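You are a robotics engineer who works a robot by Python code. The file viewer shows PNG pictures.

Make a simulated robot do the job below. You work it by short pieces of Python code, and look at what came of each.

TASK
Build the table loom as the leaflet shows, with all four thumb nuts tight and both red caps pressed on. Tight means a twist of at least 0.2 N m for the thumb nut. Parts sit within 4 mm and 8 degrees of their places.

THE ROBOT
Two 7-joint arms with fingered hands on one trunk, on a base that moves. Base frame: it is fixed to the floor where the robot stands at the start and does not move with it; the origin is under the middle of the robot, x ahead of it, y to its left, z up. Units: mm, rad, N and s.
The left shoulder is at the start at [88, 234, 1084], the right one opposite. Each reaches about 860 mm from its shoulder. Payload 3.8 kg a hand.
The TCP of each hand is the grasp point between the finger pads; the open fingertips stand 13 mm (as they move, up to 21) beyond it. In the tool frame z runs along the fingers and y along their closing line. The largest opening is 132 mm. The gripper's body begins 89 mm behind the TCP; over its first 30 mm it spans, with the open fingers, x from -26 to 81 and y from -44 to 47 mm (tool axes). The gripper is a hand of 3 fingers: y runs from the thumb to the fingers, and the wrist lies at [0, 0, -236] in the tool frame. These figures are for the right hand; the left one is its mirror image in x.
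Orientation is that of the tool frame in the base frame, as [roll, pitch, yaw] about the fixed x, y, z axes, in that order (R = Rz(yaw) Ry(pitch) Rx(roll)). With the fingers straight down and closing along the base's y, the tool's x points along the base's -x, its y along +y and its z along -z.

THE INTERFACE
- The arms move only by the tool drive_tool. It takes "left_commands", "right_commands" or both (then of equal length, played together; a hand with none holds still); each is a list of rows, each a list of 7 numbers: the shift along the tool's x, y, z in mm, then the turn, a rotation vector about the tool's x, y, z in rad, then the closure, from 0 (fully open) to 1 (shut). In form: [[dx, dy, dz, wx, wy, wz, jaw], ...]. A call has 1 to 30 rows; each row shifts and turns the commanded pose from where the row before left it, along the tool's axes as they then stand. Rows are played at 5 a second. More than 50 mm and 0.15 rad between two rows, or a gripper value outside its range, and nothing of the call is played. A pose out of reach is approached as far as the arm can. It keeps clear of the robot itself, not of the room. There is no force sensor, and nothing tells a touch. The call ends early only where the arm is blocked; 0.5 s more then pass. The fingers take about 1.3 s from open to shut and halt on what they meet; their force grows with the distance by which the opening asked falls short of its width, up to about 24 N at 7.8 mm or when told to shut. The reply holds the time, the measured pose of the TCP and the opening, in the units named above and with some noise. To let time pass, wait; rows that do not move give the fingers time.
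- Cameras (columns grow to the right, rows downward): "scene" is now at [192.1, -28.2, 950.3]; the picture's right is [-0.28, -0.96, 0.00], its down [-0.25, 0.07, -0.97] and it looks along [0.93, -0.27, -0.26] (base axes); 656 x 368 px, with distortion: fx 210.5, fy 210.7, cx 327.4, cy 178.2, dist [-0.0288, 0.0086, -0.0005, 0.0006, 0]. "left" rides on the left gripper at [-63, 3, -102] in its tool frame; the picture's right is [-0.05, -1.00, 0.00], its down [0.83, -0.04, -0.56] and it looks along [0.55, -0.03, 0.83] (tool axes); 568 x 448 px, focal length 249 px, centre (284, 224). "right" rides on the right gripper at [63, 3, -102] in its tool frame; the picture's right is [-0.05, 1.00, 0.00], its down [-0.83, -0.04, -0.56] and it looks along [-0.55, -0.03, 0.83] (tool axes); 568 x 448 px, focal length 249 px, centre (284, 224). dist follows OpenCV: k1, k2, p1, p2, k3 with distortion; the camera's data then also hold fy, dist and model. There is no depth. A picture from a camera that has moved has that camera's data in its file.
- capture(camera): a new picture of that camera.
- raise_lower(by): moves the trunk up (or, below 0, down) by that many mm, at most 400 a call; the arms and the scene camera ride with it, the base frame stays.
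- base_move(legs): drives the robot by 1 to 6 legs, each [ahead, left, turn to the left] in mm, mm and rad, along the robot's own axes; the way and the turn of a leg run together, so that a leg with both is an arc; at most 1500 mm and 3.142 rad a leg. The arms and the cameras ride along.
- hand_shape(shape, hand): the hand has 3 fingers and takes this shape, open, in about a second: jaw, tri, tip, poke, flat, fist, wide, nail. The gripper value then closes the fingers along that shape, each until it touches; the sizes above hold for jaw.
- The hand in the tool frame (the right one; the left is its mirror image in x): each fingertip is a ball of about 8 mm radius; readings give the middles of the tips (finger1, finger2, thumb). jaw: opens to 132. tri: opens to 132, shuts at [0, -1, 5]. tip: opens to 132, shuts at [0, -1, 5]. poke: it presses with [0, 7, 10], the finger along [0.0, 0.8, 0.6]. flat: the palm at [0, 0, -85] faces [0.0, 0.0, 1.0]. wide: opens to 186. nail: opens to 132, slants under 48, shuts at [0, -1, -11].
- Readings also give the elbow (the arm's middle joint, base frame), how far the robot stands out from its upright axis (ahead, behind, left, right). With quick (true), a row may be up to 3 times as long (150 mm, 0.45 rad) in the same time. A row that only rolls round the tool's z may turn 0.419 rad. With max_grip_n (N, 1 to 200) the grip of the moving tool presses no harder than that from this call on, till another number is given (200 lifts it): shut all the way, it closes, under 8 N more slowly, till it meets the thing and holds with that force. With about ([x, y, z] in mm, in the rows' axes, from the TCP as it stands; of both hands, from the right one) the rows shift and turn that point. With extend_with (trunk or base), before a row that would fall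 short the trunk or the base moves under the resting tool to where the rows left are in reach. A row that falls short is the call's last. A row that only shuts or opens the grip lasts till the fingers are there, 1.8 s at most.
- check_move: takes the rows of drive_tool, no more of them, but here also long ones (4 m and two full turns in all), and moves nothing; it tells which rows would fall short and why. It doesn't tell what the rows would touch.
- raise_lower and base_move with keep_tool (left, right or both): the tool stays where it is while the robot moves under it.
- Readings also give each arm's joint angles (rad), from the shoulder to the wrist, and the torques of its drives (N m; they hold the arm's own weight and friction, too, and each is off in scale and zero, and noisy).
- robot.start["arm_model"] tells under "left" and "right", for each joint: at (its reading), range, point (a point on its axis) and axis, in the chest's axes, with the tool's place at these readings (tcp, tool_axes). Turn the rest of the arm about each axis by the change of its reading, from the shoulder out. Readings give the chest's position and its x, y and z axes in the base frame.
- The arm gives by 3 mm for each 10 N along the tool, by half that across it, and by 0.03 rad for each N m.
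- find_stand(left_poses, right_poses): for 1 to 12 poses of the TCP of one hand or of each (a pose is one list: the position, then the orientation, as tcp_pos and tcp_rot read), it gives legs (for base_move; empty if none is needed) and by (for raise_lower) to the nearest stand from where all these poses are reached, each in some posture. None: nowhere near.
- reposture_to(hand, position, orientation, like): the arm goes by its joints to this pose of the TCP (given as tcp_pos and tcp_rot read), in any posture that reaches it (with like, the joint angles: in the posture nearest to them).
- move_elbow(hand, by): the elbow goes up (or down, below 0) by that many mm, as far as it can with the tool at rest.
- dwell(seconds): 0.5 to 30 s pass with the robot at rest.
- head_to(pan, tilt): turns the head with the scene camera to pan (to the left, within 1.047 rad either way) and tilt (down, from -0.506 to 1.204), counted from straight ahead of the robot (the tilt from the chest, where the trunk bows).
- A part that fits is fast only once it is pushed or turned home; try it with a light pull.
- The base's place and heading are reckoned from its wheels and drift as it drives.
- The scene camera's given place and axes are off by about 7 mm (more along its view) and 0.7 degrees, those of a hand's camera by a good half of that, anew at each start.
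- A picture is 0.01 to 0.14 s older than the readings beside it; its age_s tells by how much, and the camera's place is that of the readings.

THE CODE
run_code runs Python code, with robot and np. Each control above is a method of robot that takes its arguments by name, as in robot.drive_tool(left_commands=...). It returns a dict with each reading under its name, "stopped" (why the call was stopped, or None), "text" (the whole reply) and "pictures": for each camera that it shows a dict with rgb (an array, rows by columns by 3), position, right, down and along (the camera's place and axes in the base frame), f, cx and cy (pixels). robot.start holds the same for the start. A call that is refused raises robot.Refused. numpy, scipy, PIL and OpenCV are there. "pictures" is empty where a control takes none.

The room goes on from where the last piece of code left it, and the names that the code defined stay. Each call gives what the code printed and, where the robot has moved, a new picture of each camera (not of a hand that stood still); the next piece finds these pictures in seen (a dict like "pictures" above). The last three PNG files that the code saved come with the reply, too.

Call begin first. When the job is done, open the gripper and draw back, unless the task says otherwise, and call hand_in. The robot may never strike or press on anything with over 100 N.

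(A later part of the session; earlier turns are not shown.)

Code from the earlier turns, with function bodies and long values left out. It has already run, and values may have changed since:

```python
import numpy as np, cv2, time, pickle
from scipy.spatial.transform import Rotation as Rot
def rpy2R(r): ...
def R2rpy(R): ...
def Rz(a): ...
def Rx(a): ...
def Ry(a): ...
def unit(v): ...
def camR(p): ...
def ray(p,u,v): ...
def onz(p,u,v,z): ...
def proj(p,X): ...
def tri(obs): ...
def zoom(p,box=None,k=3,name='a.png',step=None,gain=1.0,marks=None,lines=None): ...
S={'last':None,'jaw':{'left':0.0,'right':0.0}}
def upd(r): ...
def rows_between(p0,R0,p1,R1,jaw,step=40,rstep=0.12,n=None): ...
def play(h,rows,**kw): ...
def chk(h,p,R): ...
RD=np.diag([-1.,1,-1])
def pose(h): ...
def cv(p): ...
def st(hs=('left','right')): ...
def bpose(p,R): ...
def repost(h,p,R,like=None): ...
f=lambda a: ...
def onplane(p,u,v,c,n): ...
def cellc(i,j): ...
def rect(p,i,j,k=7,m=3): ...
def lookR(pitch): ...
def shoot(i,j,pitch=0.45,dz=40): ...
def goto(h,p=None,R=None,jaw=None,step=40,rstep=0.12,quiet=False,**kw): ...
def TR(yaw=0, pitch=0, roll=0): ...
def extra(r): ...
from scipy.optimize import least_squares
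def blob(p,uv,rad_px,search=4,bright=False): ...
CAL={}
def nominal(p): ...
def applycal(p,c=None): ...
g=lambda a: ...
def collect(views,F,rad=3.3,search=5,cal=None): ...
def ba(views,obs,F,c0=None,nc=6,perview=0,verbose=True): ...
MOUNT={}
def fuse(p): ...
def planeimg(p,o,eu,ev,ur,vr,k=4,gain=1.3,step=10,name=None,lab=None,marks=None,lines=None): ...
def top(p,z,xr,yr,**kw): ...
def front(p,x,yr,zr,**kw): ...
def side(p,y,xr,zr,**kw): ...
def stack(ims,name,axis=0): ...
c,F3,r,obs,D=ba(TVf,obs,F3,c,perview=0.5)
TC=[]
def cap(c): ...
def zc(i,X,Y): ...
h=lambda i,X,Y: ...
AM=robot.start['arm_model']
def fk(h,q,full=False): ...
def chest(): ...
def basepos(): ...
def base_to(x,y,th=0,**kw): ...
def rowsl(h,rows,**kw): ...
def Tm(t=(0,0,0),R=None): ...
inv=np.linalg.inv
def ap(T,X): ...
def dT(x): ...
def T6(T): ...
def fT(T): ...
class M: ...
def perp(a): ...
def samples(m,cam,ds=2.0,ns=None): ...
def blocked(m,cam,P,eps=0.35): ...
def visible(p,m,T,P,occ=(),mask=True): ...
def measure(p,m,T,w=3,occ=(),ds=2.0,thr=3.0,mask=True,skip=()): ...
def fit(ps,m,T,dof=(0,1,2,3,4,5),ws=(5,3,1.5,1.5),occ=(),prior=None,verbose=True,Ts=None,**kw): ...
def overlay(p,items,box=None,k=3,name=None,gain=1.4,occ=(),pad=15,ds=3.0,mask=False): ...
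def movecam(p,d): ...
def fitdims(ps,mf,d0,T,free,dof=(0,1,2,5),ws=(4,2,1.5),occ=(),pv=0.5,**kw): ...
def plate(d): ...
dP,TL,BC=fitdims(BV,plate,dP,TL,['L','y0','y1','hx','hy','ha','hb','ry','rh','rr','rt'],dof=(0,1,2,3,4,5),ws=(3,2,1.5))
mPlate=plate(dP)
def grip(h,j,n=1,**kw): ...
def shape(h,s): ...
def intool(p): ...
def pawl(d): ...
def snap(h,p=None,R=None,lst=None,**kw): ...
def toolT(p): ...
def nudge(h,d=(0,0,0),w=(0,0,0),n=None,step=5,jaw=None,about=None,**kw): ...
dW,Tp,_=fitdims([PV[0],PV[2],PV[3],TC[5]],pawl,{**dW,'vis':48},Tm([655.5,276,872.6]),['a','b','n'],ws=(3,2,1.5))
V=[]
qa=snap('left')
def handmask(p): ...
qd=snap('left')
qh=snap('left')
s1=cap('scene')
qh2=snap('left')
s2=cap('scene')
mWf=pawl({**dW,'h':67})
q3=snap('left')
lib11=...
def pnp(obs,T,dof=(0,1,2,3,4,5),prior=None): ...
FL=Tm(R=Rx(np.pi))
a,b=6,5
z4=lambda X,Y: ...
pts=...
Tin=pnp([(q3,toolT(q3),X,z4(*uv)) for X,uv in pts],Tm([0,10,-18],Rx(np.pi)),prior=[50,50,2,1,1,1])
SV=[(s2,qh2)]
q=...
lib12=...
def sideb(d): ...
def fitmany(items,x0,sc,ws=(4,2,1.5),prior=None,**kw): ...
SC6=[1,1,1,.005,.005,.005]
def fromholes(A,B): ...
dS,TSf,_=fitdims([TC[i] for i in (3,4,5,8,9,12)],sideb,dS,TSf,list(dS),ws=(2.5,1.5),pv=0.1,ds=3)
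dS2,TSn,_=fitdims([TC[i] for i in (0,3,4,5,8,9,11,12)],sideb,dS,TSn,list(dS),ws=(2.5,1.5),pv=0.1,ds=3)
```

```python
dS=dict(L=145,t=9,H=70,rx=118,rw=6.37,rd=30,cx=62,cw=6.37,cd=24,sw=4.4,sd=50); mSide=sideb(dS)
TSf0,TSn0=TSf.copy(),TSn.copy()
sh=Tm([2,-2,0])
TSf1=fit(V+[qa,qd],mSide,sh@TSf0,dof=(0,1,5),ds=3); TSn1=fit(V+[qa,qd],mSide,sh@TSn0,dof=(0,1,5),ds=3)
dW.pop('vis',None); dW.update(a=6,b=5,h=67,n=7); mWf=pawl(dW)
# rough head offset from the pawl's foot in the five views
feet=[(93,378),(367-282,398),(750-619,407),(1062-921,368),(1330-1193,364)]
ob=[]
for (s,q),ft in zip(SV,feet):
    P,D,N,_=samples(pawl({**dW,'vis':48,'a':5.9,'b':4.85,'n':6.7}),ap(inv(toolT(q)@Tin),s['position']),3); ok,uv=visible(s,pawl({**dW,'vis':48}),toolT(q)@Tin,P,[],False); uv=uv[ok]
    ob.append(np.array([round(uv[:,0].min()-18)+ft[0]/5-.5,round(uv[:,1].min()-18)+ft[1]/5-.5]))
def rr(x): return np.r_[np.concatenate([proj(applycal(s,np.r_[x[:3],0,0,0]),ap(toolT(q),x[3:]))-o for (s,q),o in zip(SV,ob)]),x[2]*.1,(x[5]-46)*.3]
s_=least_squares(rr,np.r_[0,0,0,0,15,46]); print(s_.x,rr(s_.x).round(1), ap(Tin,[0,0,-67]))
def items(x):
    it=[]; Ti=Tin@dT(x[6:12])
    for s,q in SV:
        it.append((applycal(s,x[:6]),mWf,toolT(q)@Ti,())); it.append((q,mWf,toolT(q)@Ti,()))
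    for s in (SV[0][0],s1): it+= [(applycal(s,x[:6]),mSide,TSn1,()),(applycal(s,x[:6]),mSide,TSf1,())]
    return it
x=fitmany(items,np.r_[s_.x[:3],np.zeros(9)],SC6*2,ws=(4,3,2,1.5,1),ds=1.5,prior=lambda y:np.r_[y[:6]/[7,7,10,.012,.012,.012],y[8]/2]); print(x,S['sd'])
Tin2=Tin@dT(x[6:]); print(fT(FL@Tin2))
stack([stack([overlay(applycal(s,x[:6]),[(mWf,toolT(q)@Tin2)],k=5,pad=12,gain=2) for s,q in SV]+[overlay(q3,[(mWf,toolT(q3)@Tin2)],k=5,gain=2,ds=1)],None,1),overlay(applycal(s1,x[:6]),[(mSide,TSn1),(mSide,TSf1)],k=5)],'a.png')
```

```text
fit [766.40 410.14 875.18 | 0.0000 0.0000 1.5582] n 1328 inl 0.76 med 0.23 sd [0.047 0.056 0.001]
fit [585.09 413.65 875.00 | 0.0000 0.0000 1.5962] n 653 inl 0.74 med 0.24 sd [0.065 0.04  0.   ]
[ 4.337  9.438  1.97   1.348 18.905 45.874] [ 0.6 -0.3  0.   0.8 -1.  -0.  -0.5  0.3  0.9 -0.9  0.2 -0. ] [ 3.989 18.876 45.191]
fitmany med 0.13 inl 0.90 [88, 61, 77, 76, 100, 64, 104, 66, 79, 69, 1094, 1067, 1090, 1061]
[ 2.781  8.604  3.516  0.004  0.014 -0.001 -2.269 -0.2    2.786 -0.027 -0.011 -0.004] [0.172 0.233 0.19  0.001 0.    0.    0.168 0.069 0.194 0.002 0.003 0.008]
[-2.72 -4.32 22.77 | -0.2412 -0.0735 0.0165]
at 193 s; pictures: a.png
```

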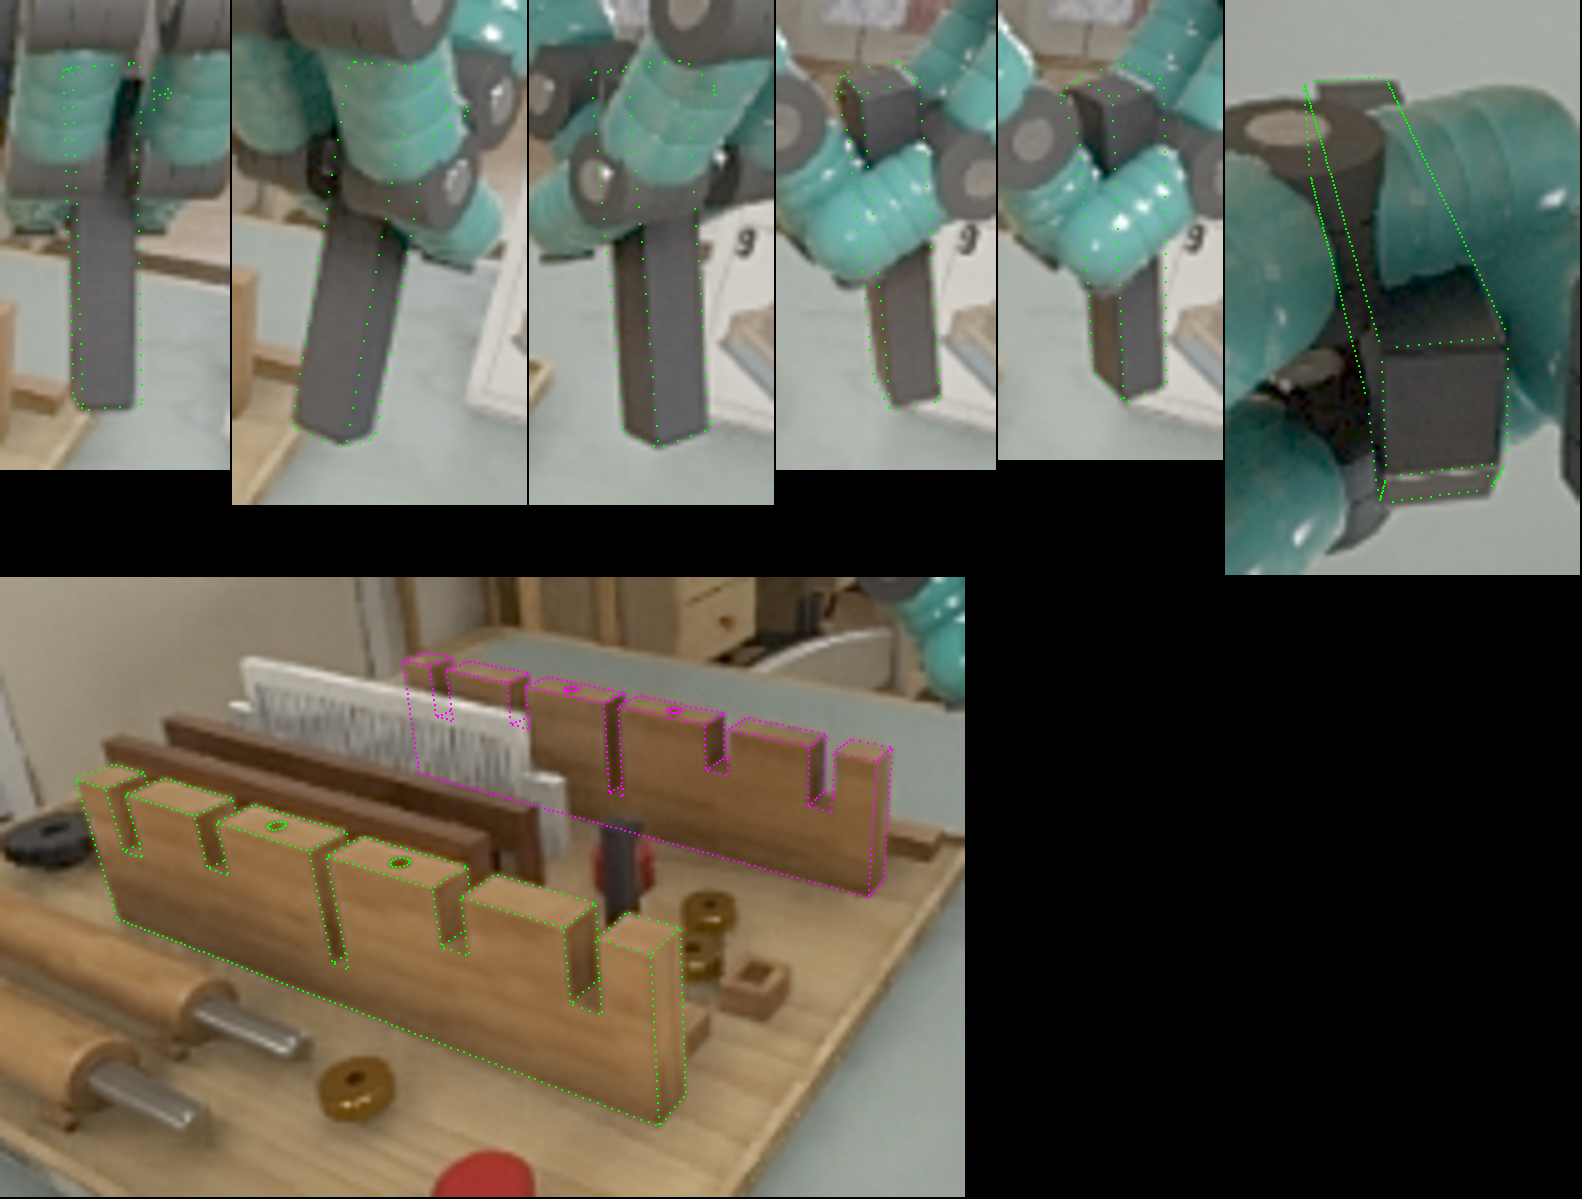

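```python
xs=x.copy()
best=[]
for hh_ in (63,64,65,66,67):
    mWf=pawl({**dW,'h':hh_,'a':5.9,'b':4.9}); x=fitmany(items,xs,SC6*2,ws=(2,1.5,1),ds=1.5,prior=lambda y:np.r_[y[:6]/[7,7,10,.012,.012,.012],y[8]/3]); print(hh_,x[:6],fT(FL@Tin@dT(x[6:])),ap(Tin@dT(x[6:]),[0,0,-hh_])); best.append(x)
x=best[2]; dW.update(h=65,a=5.9,b=4.9); mWf=pawl(dW); CAL['scene']=x[:6]; Tin=Tin@dT(x[6:])
goto('left',[600,220,1030],TR(np.pi),quiet=True,step=25)
base_to(160,-340)
upd(robot.head_to(pan=0.0,tilt=0.6))
V=[]; snap('left',[640,-290,1020],TR(np.pi,-0.2),V); snap('left',[680,-330,1000],TR(np.pi,-0.1),V)
TL1=fit(V,mPlate,TL,dof=(0,1,5),ws=(8,5,3,1.5))
stack([overlay(p,[(mPlate,TL1),(mWf,toolT(p)@Tin)],k=2) for p in V],'a.png',1)
```

```text
fitmany med 0.13 inl 0.90 [80, 69, 68, 77, 79, 67, 95, 65, 68, 62, 1098, 1068, 1090, 1061]
63 [ 2.41   8.477  3.58   0.004  0.014 -0.002] [-2.09 -4.39 22.15 | -0.2342 -0.0475 0.0112] [ 0.96  18.98  39.062]
fitmany med 0.13 inl 0.90 [88, 57, 76, 70, 86, 61, 101, 62, 82, 62, 1097, 1067, 1087, 1059]
64 [ 2.657  8.292  3.498  0.003  0.014 -0.002] [-1.68 -4.44 21.59 | -0.2461 -0.0488 0.0152] [ 1.534 20.004 40.402]
fitmany med 0.13 inl 0.91 [90, 56, 80, 69, 97, 63, 103, 61, 84, 63, 1096, 1066, 1088, 1059]
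65 [ 2.823  8.231  3.465  0.003  0.014 -0.002] [-1.73 -4.44 21.65 | -0.2474 -0.0538 0.0147] [ 1.846 20.325 41.275]
fitmany med 0.13 inl 0.90 [92, 53, 80, 72, 98, 61, 105, 61, 79, 65, 1096, 1068, 1088, 1059]
66 [ 2.795  8.374  3.52   0.003  0.014 -0.001] [-2.27 -4.40 22.33 | -0.2441 -0.0632 0.0160] [ 1.985 20.3   41.579]
fitmany med 0.13 inl 0.90 [90, 57, 76, 70, 100, 66, 100, 65, 77, 68, 1096, 1066, 1089, 1057]
67 [ 2.801  8.565  3.549  0.004  0.014 -0.001] [-2.66 -4.36 22.88 | -0.2414 -0.0713 0.0157] [ 2.187 20.321 42.004]
base (array([ 168.392, -334.137]), 0.013000000000000012) 
fit [616.31 -253.51 817.83 | 0.0014 -0.0010 -0.0093] n 1369 inl 0.57 med 0.32 sd [0.042 0.05  0.   ]
at 204 s; pictures: scene, right, left, a.png
```

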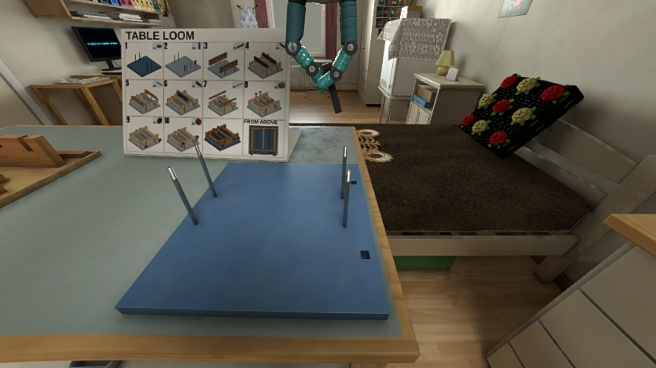

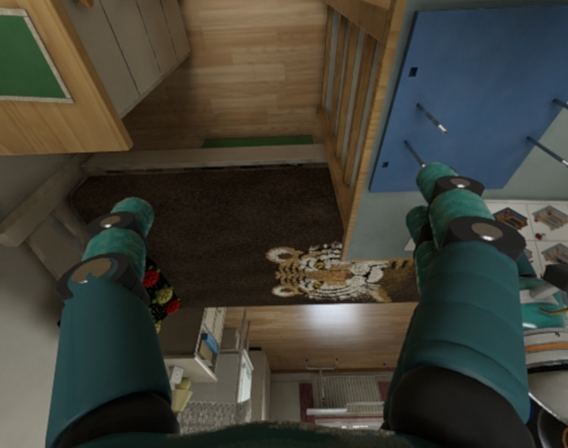

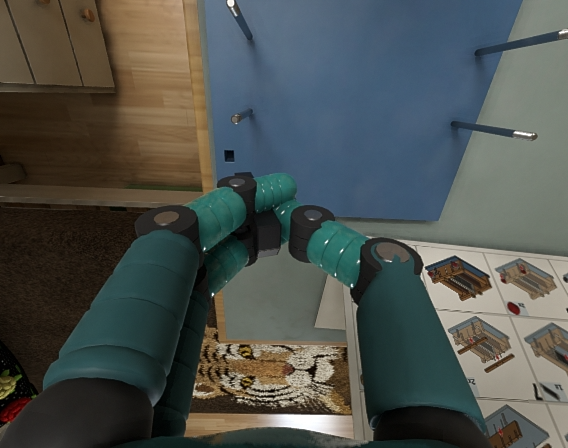

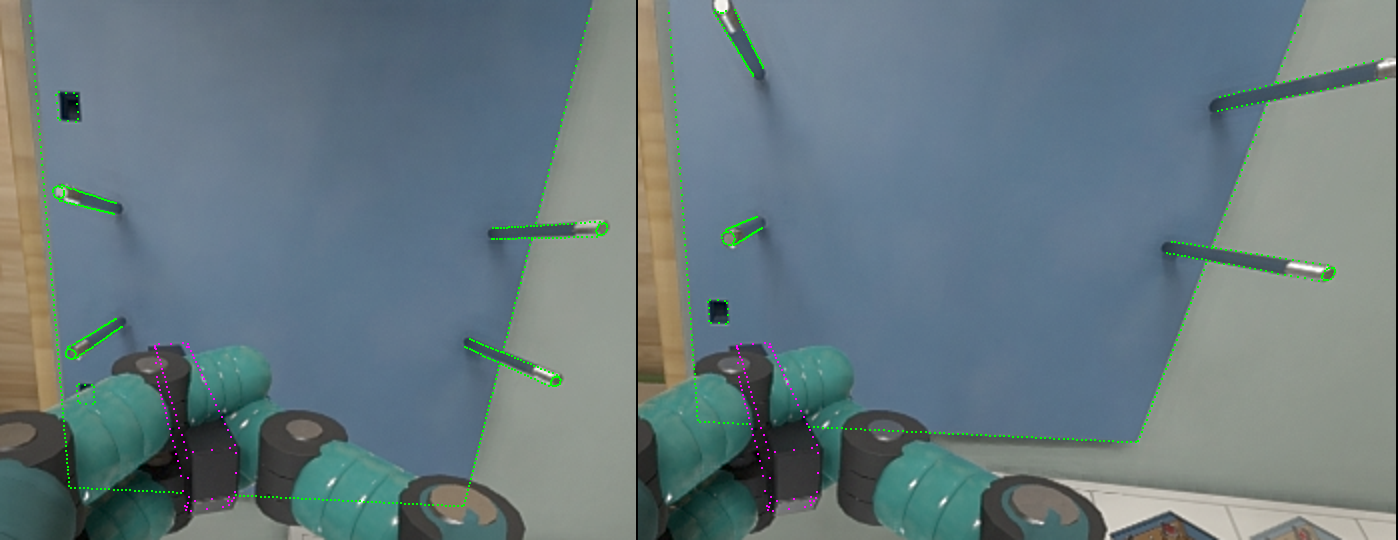

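```python
lib13=r'''
def yawof(R):
    M_=R@RD.T; return np.arctan2(M_[1,0]-M_[0,1],M_[0,0]+M_[1,1])
def turn_to(h,p,yaw_from,yaw_to,pitch=0,roll=0,**kw):
    n=int(np.ceil(abs(yaw_to-yaw_from)/2.0)); p0=pose(h)[0]; p=p0 if p is None else np.array(p,float)
    for i in range(1,max(n,1)+1):
        n=max(n,1); goto(h,p0+(p-p0)*i/n,TR(yaw_from+(yaw_to-yaw_from)*i/n,pitch*i/n,roll*i/n),quiet=True,**kw)
'''
open('lib13.py','w').write(lib13); exec(lib13)
goto('left',[620,0,1020],TR(np.pi),quiet=True,step=25)
RV=[]
snap('right',[560,-420,1040],TR(0,-0.1),RV)
snap('right',[600,-330,1000],TR(0,-0.2),RV)
snap('right',[620,-400,980],TR(1.57,0,0.0),RV)
snap('right',[620,-330,1000],TR(1.57,0,-0.3),RV)
snap('right',[640,-360,990],TR(2.4,0.1,-0.1),RV)
snap('right',[680,-330,1000],TR(2.8,0.3,0),RV); st('right')
turn_to('right',[600,-400,1000],2.8,0.7); snap('right',lst=RV)
N=[nominal(p) for p in RV]; print(np.mean([n[0] for n in N],0),np.std([n[0] for n in N],0))
MOUNT['right']=(np.array([62.7,2.7,-101.3]),Rot.from_matrix([n[1] for n in N]).mean().as_matrix())
RVf=[fuse(p) for p in RV]
stack([stack([overlay(p,[(mPlate,TL1)],k=1,box=(0,0,568,448)) for p in RVf[i:i+3]],None,1) for i in (0,3)],'a.png')
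```

```text
right [ 679.7 -330.2 1000.8] x [ 0.901 -0.336  0.275] z [ 0.293  0.001 -0.956] w 132.1 jaw q [1.765, 0.597, -1.393, 1.557, 1.433, -1.417, -3.009] elb [ 511. -613. 1245.]
t 221.5 base [ 168.3 -333.8] 0.013 trunk [-483.0, -1.0] chest [ 145. -338. 1184.]
[  63.695    3.481 -101.556] [0.917 0.857 0.597]
at 227 s; pictures: scene, right, left, a.png
```

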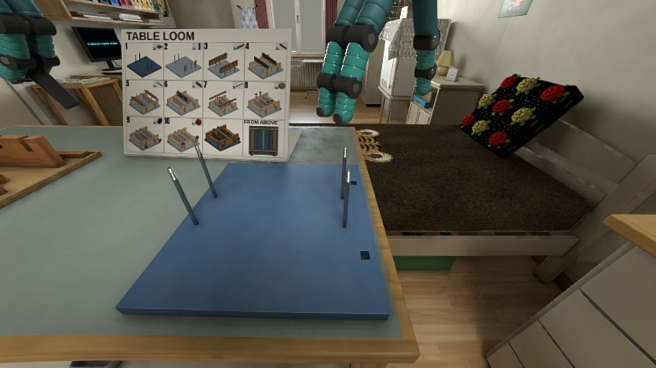

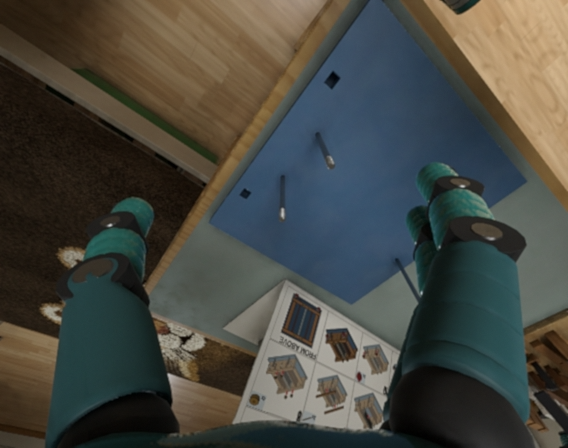

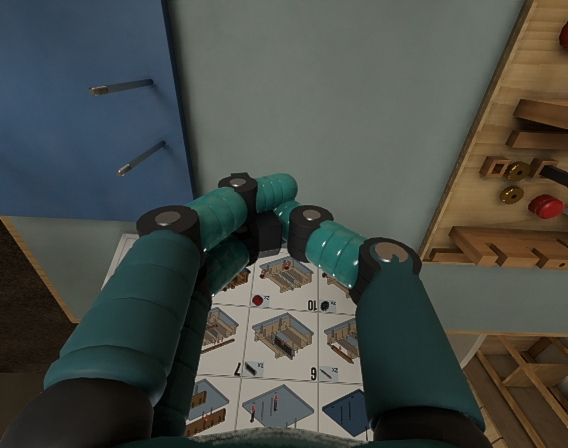

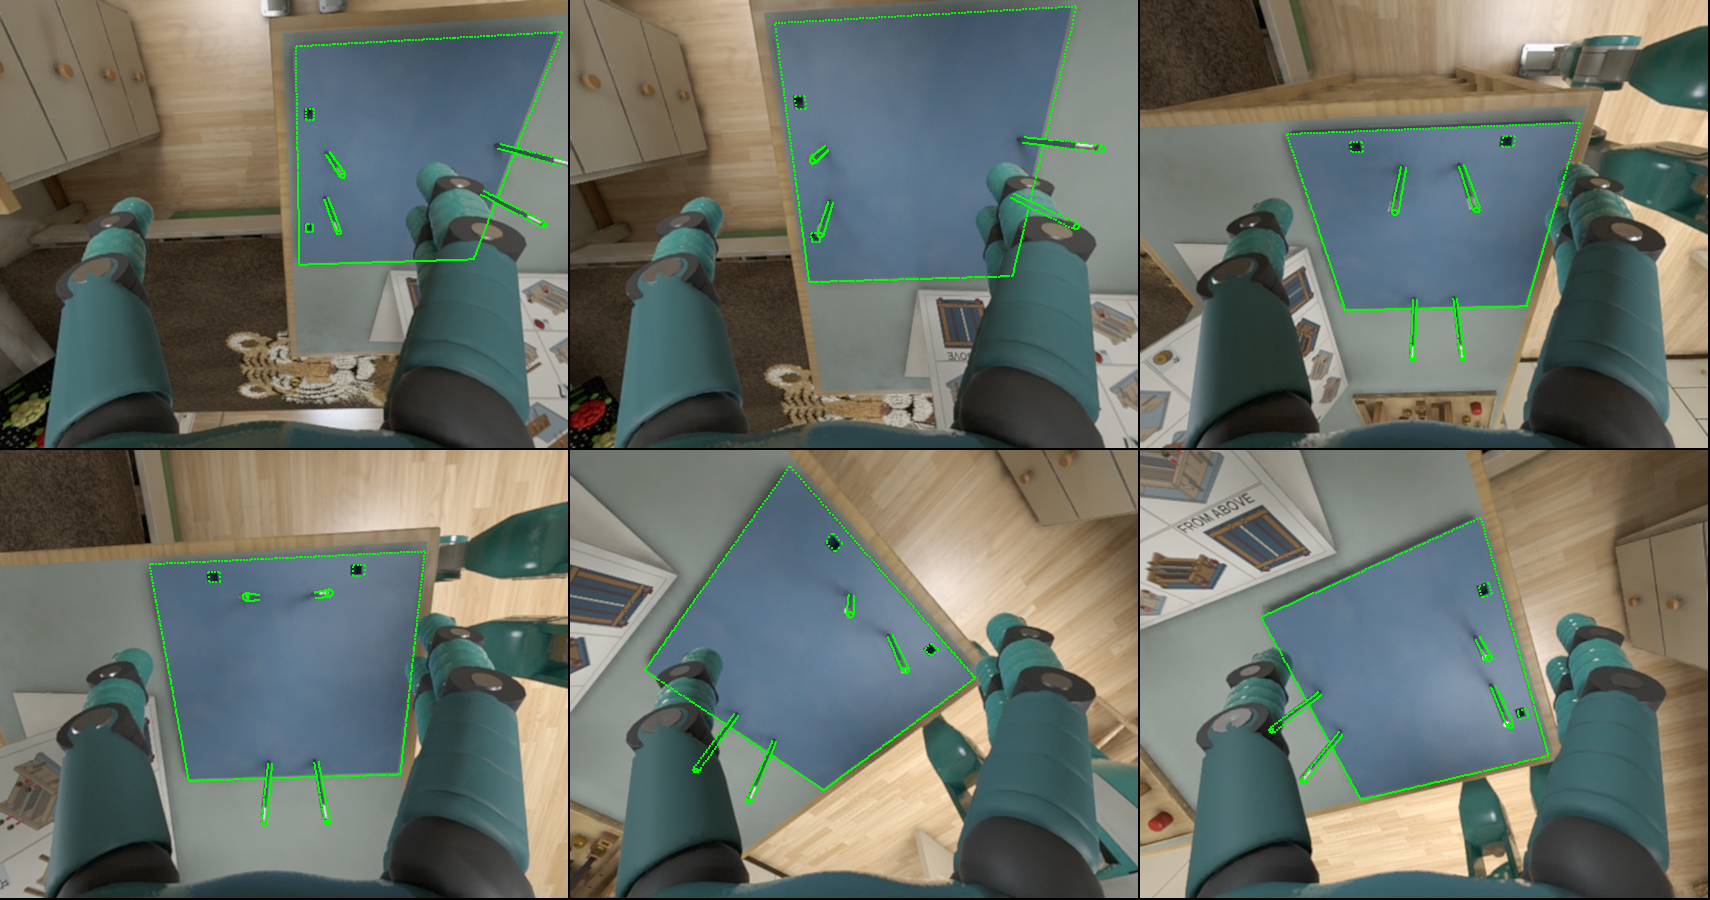

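```python
def items(x): return [(movecam(applycal(p,x[:6]),x[6+6*i:12+6*i]),mPlate,TL1,()) for i,p in enumerate(RVf)]
x=fitmany(items,np.zeros(6+6*len(RVf)),SC6*(1+len(RVf)),ws=(7,4,2,1.5),ds=4,prior=lambda y:np.r_[y[:6]/[4,4,6,.008,.008,.008],y[6:]/np.tile([.5,.5,.5,.0015,.0015,.0015],len(RVf))]); print(x[:6],S['sd'][:6],x[6:].reshape(-1,6)[:,:3].std(0))
CAL['right']=x[:6]
q=cap('left'); s=cap('scene'); print(q['tips'])
uv=proj(s,q['tcp'][0])
stack([zoom(q,(180,140,350,290),4,None,gain=2),zoom(s,(0,0,130,130),5,None,gain=1.6)],'a.png',1)
```

```text
fitmany med 0.13 inl 0.89 [479, 450, 536, 468, 494, 518, 428]
[ 2.749  0.495 -2.236 -0.004 -0.001  0.001] [0.752 0.625 0.577 0.002 0.003 0.002] [0.367 0.53  0.509]
[[-12.1, 0.4, 3.8], [11.6, 0.2, 3.4], [0.1, -0.2, 1.0]]
at 227 s; pictures: a.png
```

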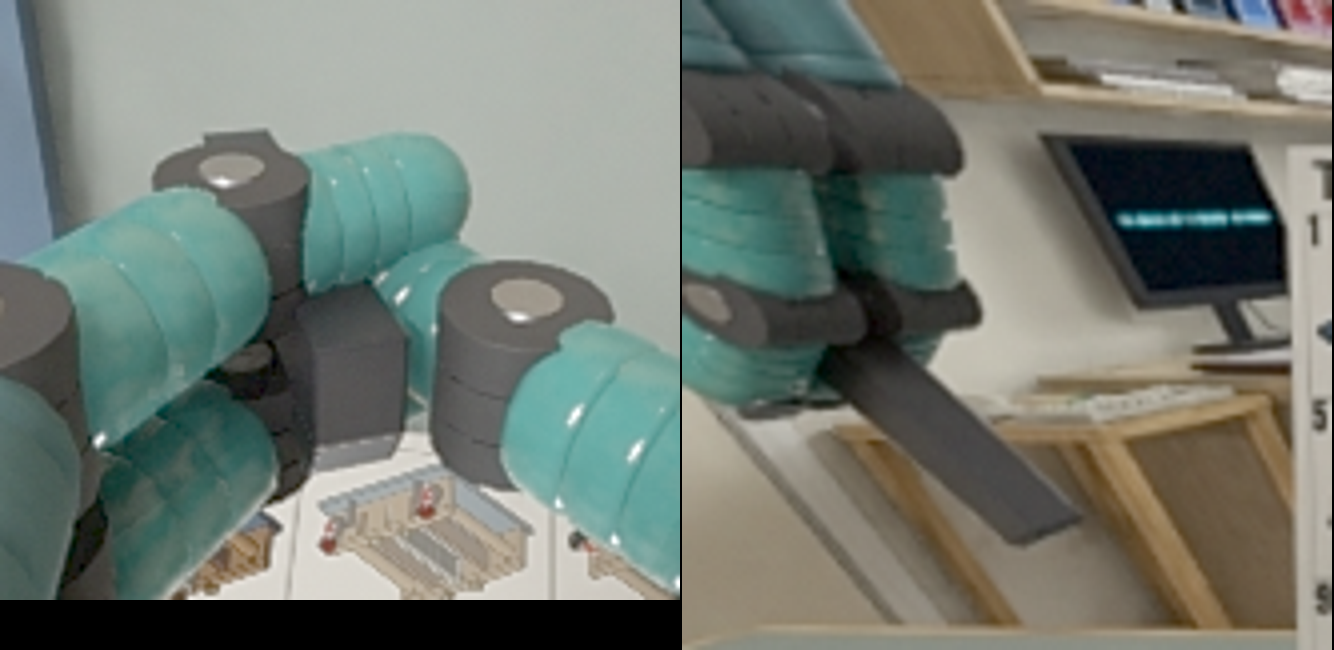

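```python
grip('left',1.0,1,max_grip_n=2)
goto('right',[640,-560,960],TR(np.pi/2,0,0.5),quiet=True)
goto('right',[690,-500,870],TR(np.pi/2,0,0.8),quiet=True); st('right')
q=snap('left'); print(q['tips'])
Tin=fit(q,mWf,Tin@dT([0,0,0,-0.05,0,0]),Ts=[toolT(q)],dof=(1,3),ds=1,ws=(3,2,1)); print(fT(FL@Tin))
def place_pose(Tobj,Tin_): T=Tobj@inv(Tin_); return T[:3,3],T[:3,:3]
Thole=TL1@Tm([80,-134,0])
p,R=place_pose(Thole@Tm([0,0,65+120]),Tin); goto('left',p,R,step=30)
p,R=place_pose(Thole@Tm([0,0,65+25]),Tin); goto('left',p,R,step=20)
q=snap('left'); qr=cap('right'); s=cap('scene')
stack([overlay(v,[(mPlate,TL1),(mWf,toolT(q)@Tin)],k=k,box=np.r_[proj(v,Thole[:3,3]+[0,0,35])-w,proj(v,Thole[:3,3]+[0,0,35])+w],gain=1.8) for v,k,w in((q,4,70),(qr,4,70),(s,7,40))],'a.png',1)
```

```text
grip left 1.0 w 0.0 [[-11.4, 1.3, 4.0], [12.3, 0.5, 3.8], [-0.2, -0.9, 2.4]] 
right [ 690.4 -501.   869.2] x [ 0.001 -0.7   -0.714] z [-0.003  0.714 -0.7  ] w 132.1 jaw q [1.051, 0.976, -1.054, 1.269, 2.149, -1.079, -2.936] elb [ 421. -782. 1102.]
t 231.4 base [ 168.3 -333.8] 0.013 trunk [-483.0, -1.0] chest [ 145. -338. 1184.]
[[-12.3, 2.3, 4.6], [11.7, 1.9, 4.8], [-0.3, -1.5, 2.9]]
fit [-1.74 2.68 -21.07 | 2.7667 -0.0159 -0.0768] n 94 inl 0.72 med 0.25 sd [0.094 0.004]
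[-1.74 -2.68 21.07 | -0.3739 -0.0548 0.0113]
goto left [ 693.8 -361.   984.7] err [-1.9 17.3  0.7] [-0.019  0.     0.002] w 0.0
   >> left hand out of reach, approached as far as the arm can: row 13 (row 13: the arm is stretched; short by 14.0 mm and 0.017 rad)
goto left [ 692.6 -363.9  974.9] err [-3.2 14.3 85.9] [-0.02  -0.007  0.004] w 0.0
   >> left hand out of reach, approached as far as the arm can: row 1 (row 1: the arm is stretched; short by 11.0 mm and 0.0 rad)
at 236 s; pictures: scene, right, left, a.png
```

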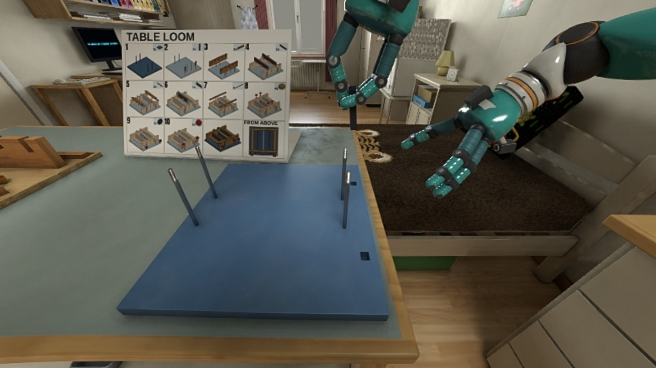

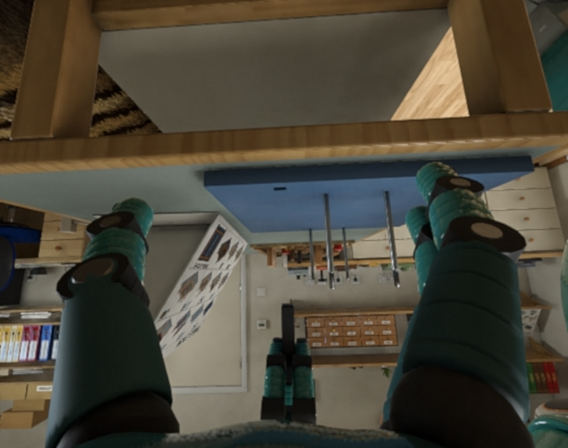

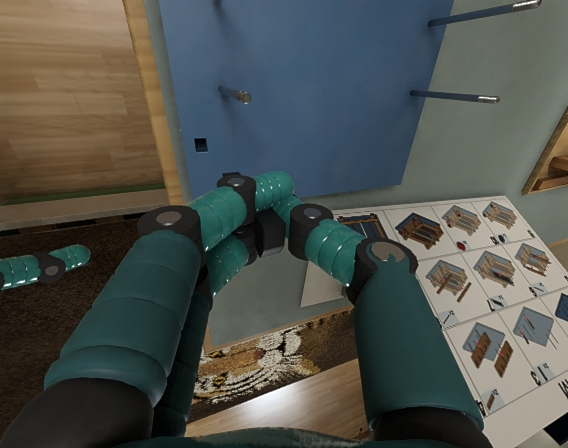

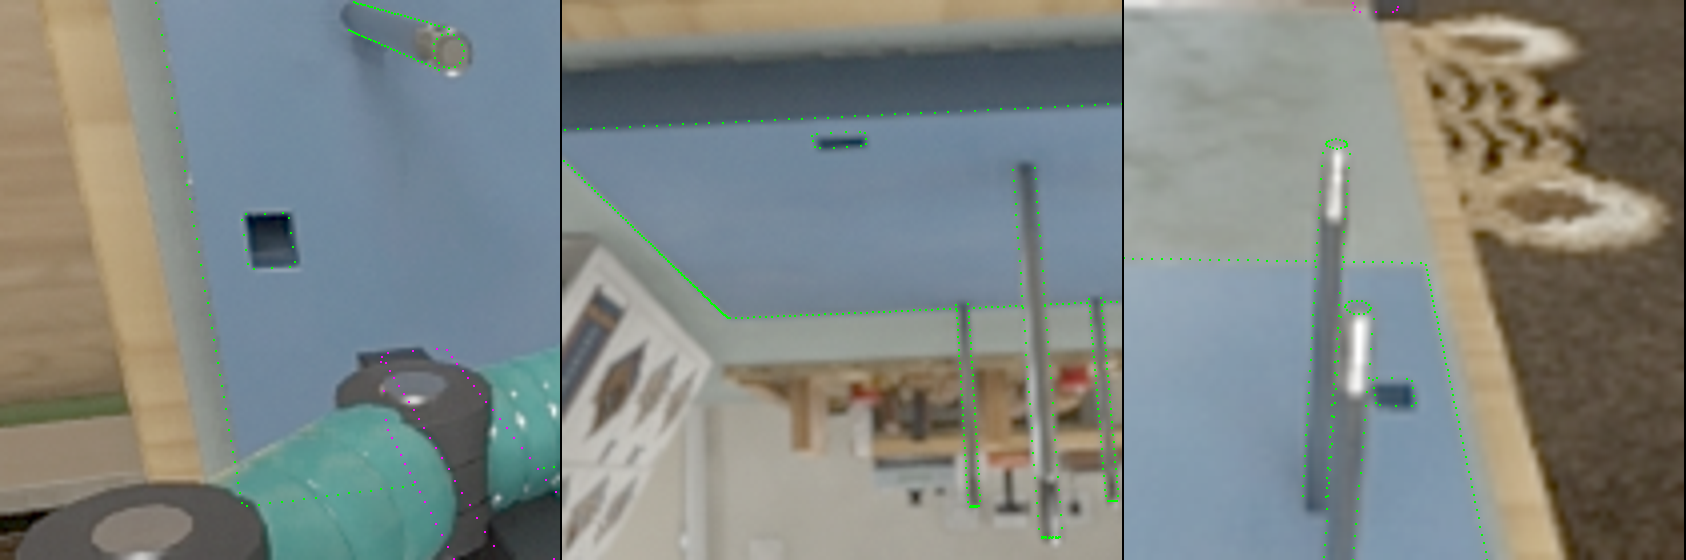

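```python
base_to(165,-440,keep_tool='both'); st()
def track(views,TLg,Tg,ws=(5,3,2,1.2),dofs=(0,1,2,3,4,5)):
    """per-view plate registration, then the pawl's pose in the plate's frame from all views"""
    Fs=[fit(v,mPlate,TLg,ws=(6,3,1.5),ds=3,prior=[3,3,1,.004,.004,.008],occ=[(mWf,TLg@Tg)],verbose=False) for v in views]
    for F_ in Fs: print('  plate',fT(F_))
    return fit(views,mWf,Tg,Ts=Fs,ds=1,ws=ws,dof=dofs,prior=[3,3,3,.1,.05,.03]),Fs
q=snap('left'); qr=cap('right'); s=cap('scene')
Tin=fit(q,mWf,Tin@dT([0,0,0,-0.06,0,0]),Ts=[toolT(q)],dof=(1,3),ds=1,ws=(3,2,1)); print(fT(FL@Tin))
Tr,Fs=track([q,qr,s],TL1,inv(TL1)@toolT(q)@Tin)
def show(views,Fs,Tr,m=None,name='a.png',c=None):
    m=m or mWf; ims=[]
    for v,F_ in zip(views,Fs):
        cc=proj(v,ap(F_@Tr,[0,0,-45] if c is None else c)); k,w=(7,40) if v['cam']=='scene' else (4,70)
        ims.append(overlay(v,[(mPlate,F_),(m,F_@Tr)],k=k,box=np.r_[cc-w,cc+w],gain=1.8))
    stack(ims,name,1)
show([q,qr,s],Fs,Tr)
```

```text
base (array([ 162.801, -342.102]), 0.01100000000000001) cut short: leg 1
left [ 693.6 -365.   973.8] x [ 0.998 -0.009 -0.056] z [-0.049  0.355 -0.934] w 0.0 jaw q [1.871, -0.213, -2.066, 0.045, -1.005, 1.784, 2.122] elb [ 446. -297. 1183.]
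right [ 691.7 -503.   869. ] x [-0.002 -0.701 -0.713] z [ 0.003  0.713 -0.701] w 132.1 jaw q [1.059, 0.97, -1.058, 1.281, 2.138, -1.068, -2.916] elb [ 426. -788. 1102.]
t 237.4 base [ 162.8 -342.1] 0.011 trunk [-482.0, -1.0] chest [ 147. -343. 1184.]
fit [-1.74 1.48 -20.52 | 2.6867 -0.0125 -0.0758] n 98 inl 0.70 med 0.21 sd [0.113 0.004]
[-1.74 -1.48 20.52 | -0.4538 -0.0554 0.0092]
  plate [616.81 -252.60 816.46 | -0.0042 -0.0011 -0.0091]
  plate [616.52 -253.44 817.50 | 0.0027 0.0008 -0.0090]
  plate [615.13 -253.75 816.81 | -0.0020 -0.0012 -0.0095]
fit [78.95 -121.08 174.76 | -0.0732 0.0240 -0.0198] n 437 inl 0.78 med 0.23 sd [0.218 0.16  0.198 0.004 0.004 0.011]
at 238 s; pictures: scene, a.png
```

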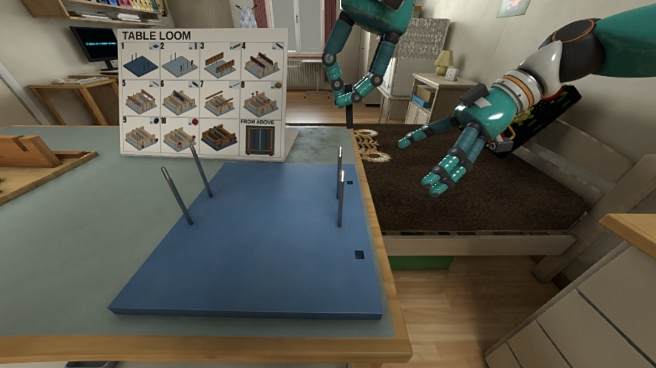

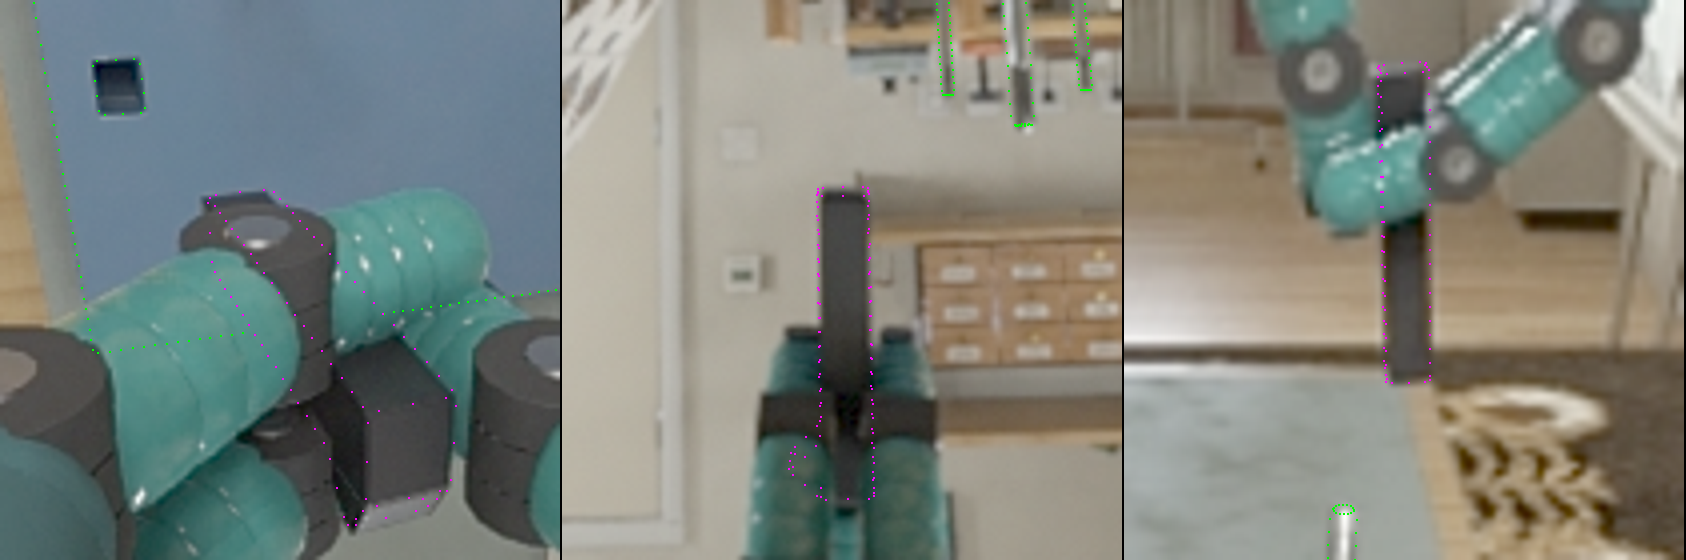

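```python
nudge('left',(-10,100,0),step=25)
base_to(163,-445)
goto('right',[690,-505,875],TR(np.pi/2,0,0.8),quiet=True)
def inhand():
    global Tin
    q=snap('left'); Tin=fit(q,mWf,Tin@dT([0,0,0,-0.02,0,0]),Ts=[toolT(q)],dof=(1,3),ds=1,ws=(3,2,1),verbose=False); print('inhand',fT(FL@Tin)); return q
q=inhand(); TL1=fit(q,mPlate,Tm(TL1[:3,3],Rz(-0.009)),dof=(0,1,5),ws=(8,4,2,1.5))
Thole=TL1@Tm([80,-134,0])
p,R=place_pose(Thole@Tm([0,0,65+100]),Tin); goto('left',p,R,step=30)
p,R=place_pose(Thole@Tm([0,0,65+12]),Tin); goto('left',p,R,step=30)
q=inhand(); qr=cap('right'); s=cap('scene'); st()
Tr,Fs=track([q,qr,s],TL1,inv(TL1)@toolT(q)@Tin); print('foot',ap(Tr,[0,0,-65])); show([q,qr,s],Fs,Tr)
```

```text
>> left hand out of reach, approached as far as the arm can: row 1 (row 1: joint 4 at its end (1 is at the shoulder); short by 18.0 mm and 0.0 rad)
base (array([ 162.527, -446.087]), -0.0030000000000000027) 
inhand [-1.74 -1.46 20.50 | -0.4546 -0.0554 0.0091]
fit [616.76 -252.31 817.83 | 0.0000 0.0000 -0.0105] n 602 inl 0.81 med 0.15 sd [0.051 0.093 0.   ]
goto left [ 695.6 -470.8  979.9] err [ -0.6 -94.   14.9] [-0.091  0.003 -0.01 ] w 0.0
   >> left hand out of reach, approached as far as the arm can: row 1 (row 1: joint 4 at its end (1 is at the shoulder); short by 22.0 mm and 0.017 rad)
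goto left [ 697.2 -463.8  973.9] err [  1.  -87.   96.9] [-0.082  0.007 -0.011] w 0.0
   >> left hand out of reach, approached as far as the arm can: row 1 (row 1: joint 4 at its end (1 is at the shoulder); short by 19.0 mm and 0.017 rad)
inhand [-1.74 -1.41 20.48 | -0.4414 -0.0553 0.0095]
left [ 697.2 -463.8  973.8] x [ 0.998 -0.023 -0.061] z [-0.048  0.363 -0.93 ] w 0.0 jaw q [1.854, -0.211, -2.075, 0.021, -1.019, 1.791, 2.094] elb [ 447. -402. 1179.]
right [ 691.2 -507.3  877. ] x [ 0.003 -0.697 -0.717] z [ 0.003  0.717 -0.697] w 132.1 jaw q [1.148, 0.81, -1.112, 1.318, 2.028, -0.963, -2.723] elb [ 450. -845. 1095.]
t 244.6 base [ 162.6 -446.6] -0.003 trunk [-482.0, -1.0] chest [ 146. -446. 1184.]
  plate [616.64 -253.09 817.55 | -0.0034 0.0010 -0.0100]
  plate [616.03 -252.71 817.64 | 0.0019 0.0017 -0.0101]
  plate [615.67 -252.96 816.15 | 0.0001 -0.0011 -0.0102]
fit [83.25 -219.19 172.83 | -0.0794 0.0271 -0.0322] n 415 inl 0.83 med 0.17 sd [0.17  0.145 0.101 0.004 0.004 0.01 ]
foot [  81.413 -224.312  108.059]
at 245 s; pictures: scene, right, left, a.png
```

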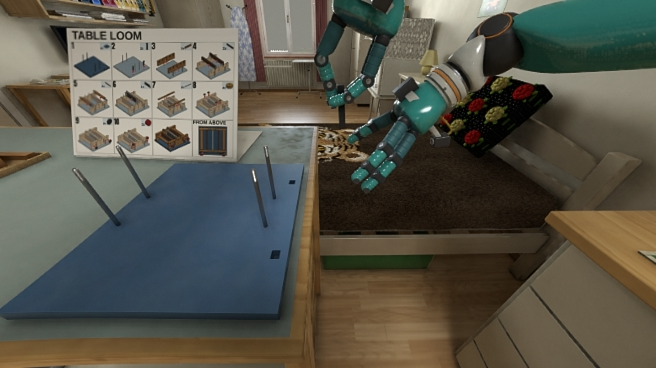

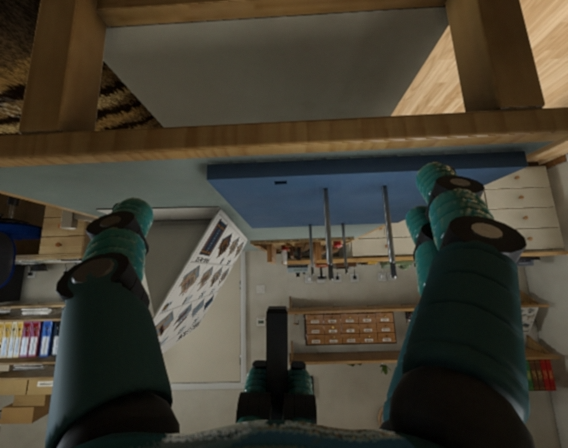

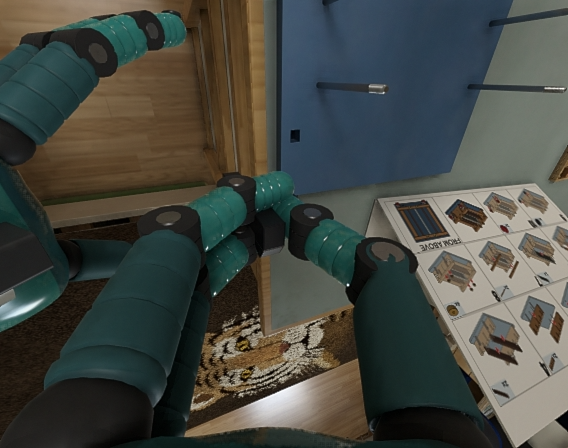

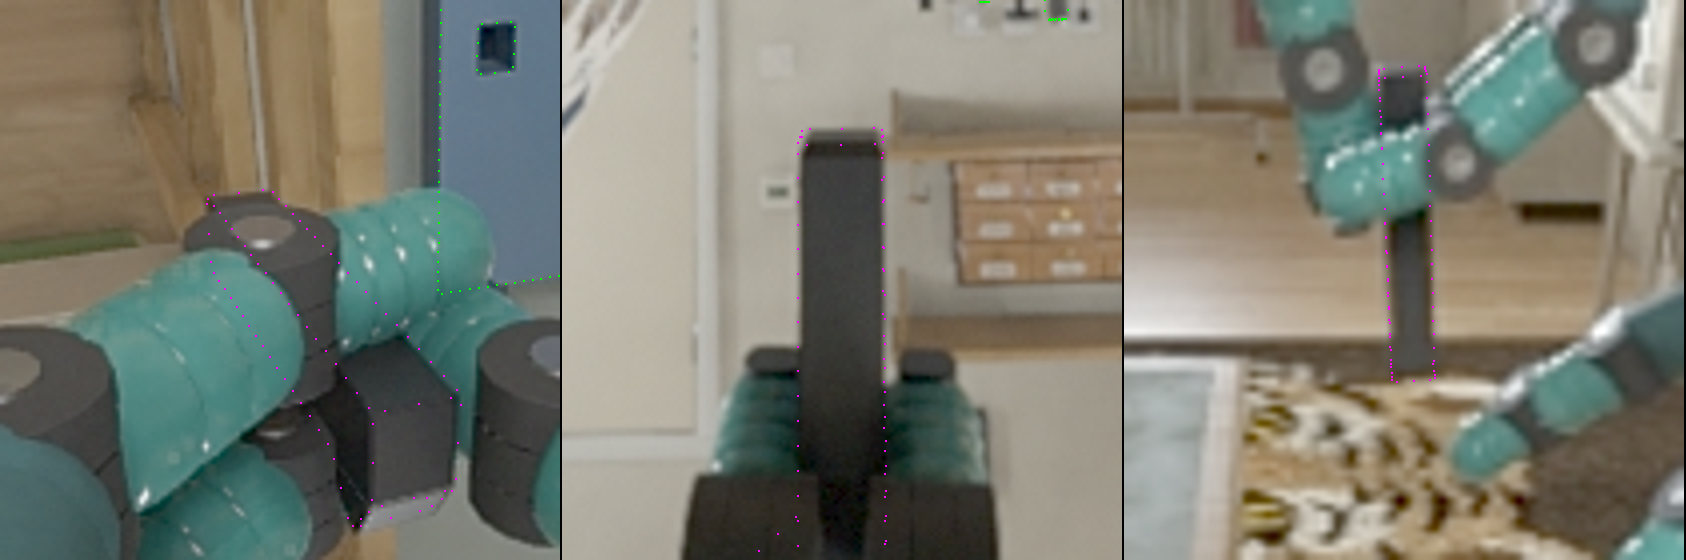

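```python
goto('right',[620,-640,900],TR(np.pi/2,0,0.8),quiet=True)
p,R=pose('left')
r=repost('left',[650,-400,1000],R,like=[1.9,0.5,-2.0,1.3,-1.2,1.5,2.2]); print(extra(r))
q=inhand()
```

```text
left [ 649.7 -400.9 1003.8] x [ 0.998 -0.026 -0.058] z [-0.044  0.366 -0.929] w 0.0 jaw q [2.096, 0.372, -1.937, 1.19, -1.063, 1.529, 2.571] elb [ 488. -261. 1316.]
t 249.7 base [ 162.6 -446.6] -0.003 trunk [-482.0, -1.0] chest [ 147. -446. 1183.]

inhand [-1.74 -1.52 20.53 | -0.4520 -0.0554 0.0092]
at 250 s; pictures: scene, right, left
```

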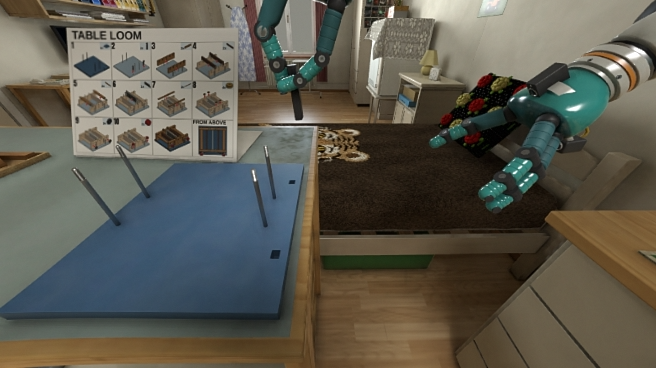

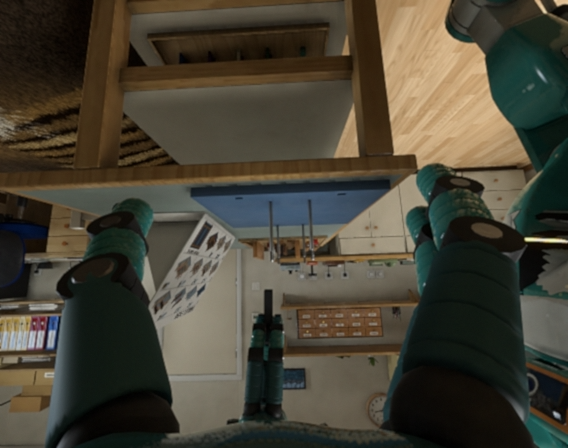

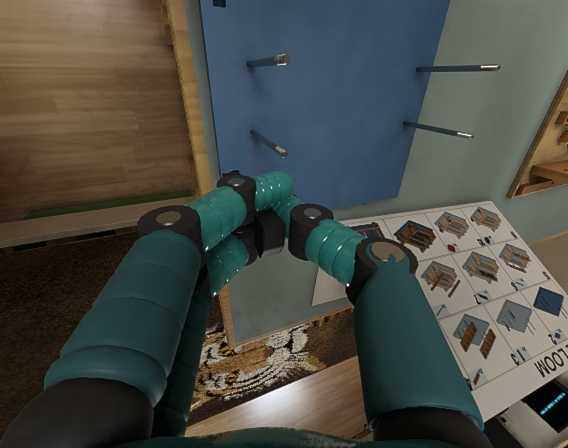

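```python
lib14=r'''
def ik(h,p,R,q0=None,w=1.0):
    c0,C=chest(); P=C.T@(np.array(p)-c0); Rr=C.T@R; q0=np.array(S['last'][h+'_joint angles'] if q0 is None else q0); rg=np.array(AM[h]['range'])
    q0=np.clip(q0,rg[:,0]+1e-3,rg[:,1]-1e-3)
    def res(q):
        a,b=fk(h,q); return np.r_[a-P,300*Rot.from_matrix(b@Rr.T).as_rotvec(),w*(q-q0)]
    s=least_squares(res,q0,bounds=(rg[:,0],rg[:,1])); return s.x.round(2),round(float(np.linalg.norm(res(s.x)[:6])),1)
'''
open('lib14.py','w').write(lib14); exec(lib14)
for dz in (100,12,-15):
    p,R=place_pose(Thole@Tm([0,0,65+dz]),Tin); print(p,ik('left',p,R),chk('left',p,R)[:150])
```

```text
[ 696.164 -376.817  964.957] (array([ 1.98,  0.25, -2.  ,  0.9 , -1.12,  1.58,  2.43]), 0.0) every row is in reach
left fingertips at the last pose, as now bent (base frame): [[560.0, -543.0, 960.0], [583.0, -549.0, 959.0], [573.0, -544.0, 963
[ 696.164 -376.817  876.957] (array([ 1.82,  0.16, -2.05,  0.8 , -1.17,  1.47,  2.44]), 0.0) every row is in reach
left fingertips at the last pose, as now bent (base frame): [[560.0, -543.0, 872.0], [583.0, -550.0, 871.0], [573.0, -544.0, 875
[ 696.164 -376.817  849.957] (array([ 1.77,  0.12, -2.07,  0.73, -1.19,  1.45,  2.42]), 0.0) every row is in reach
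left fingertips at the last pose, as now bent (base frame): [[561.0, -543.0, 845.0], [584.0, -550.0, 844.0], [573.0, -544.0, 848
at 250 s; pictures: scene
```

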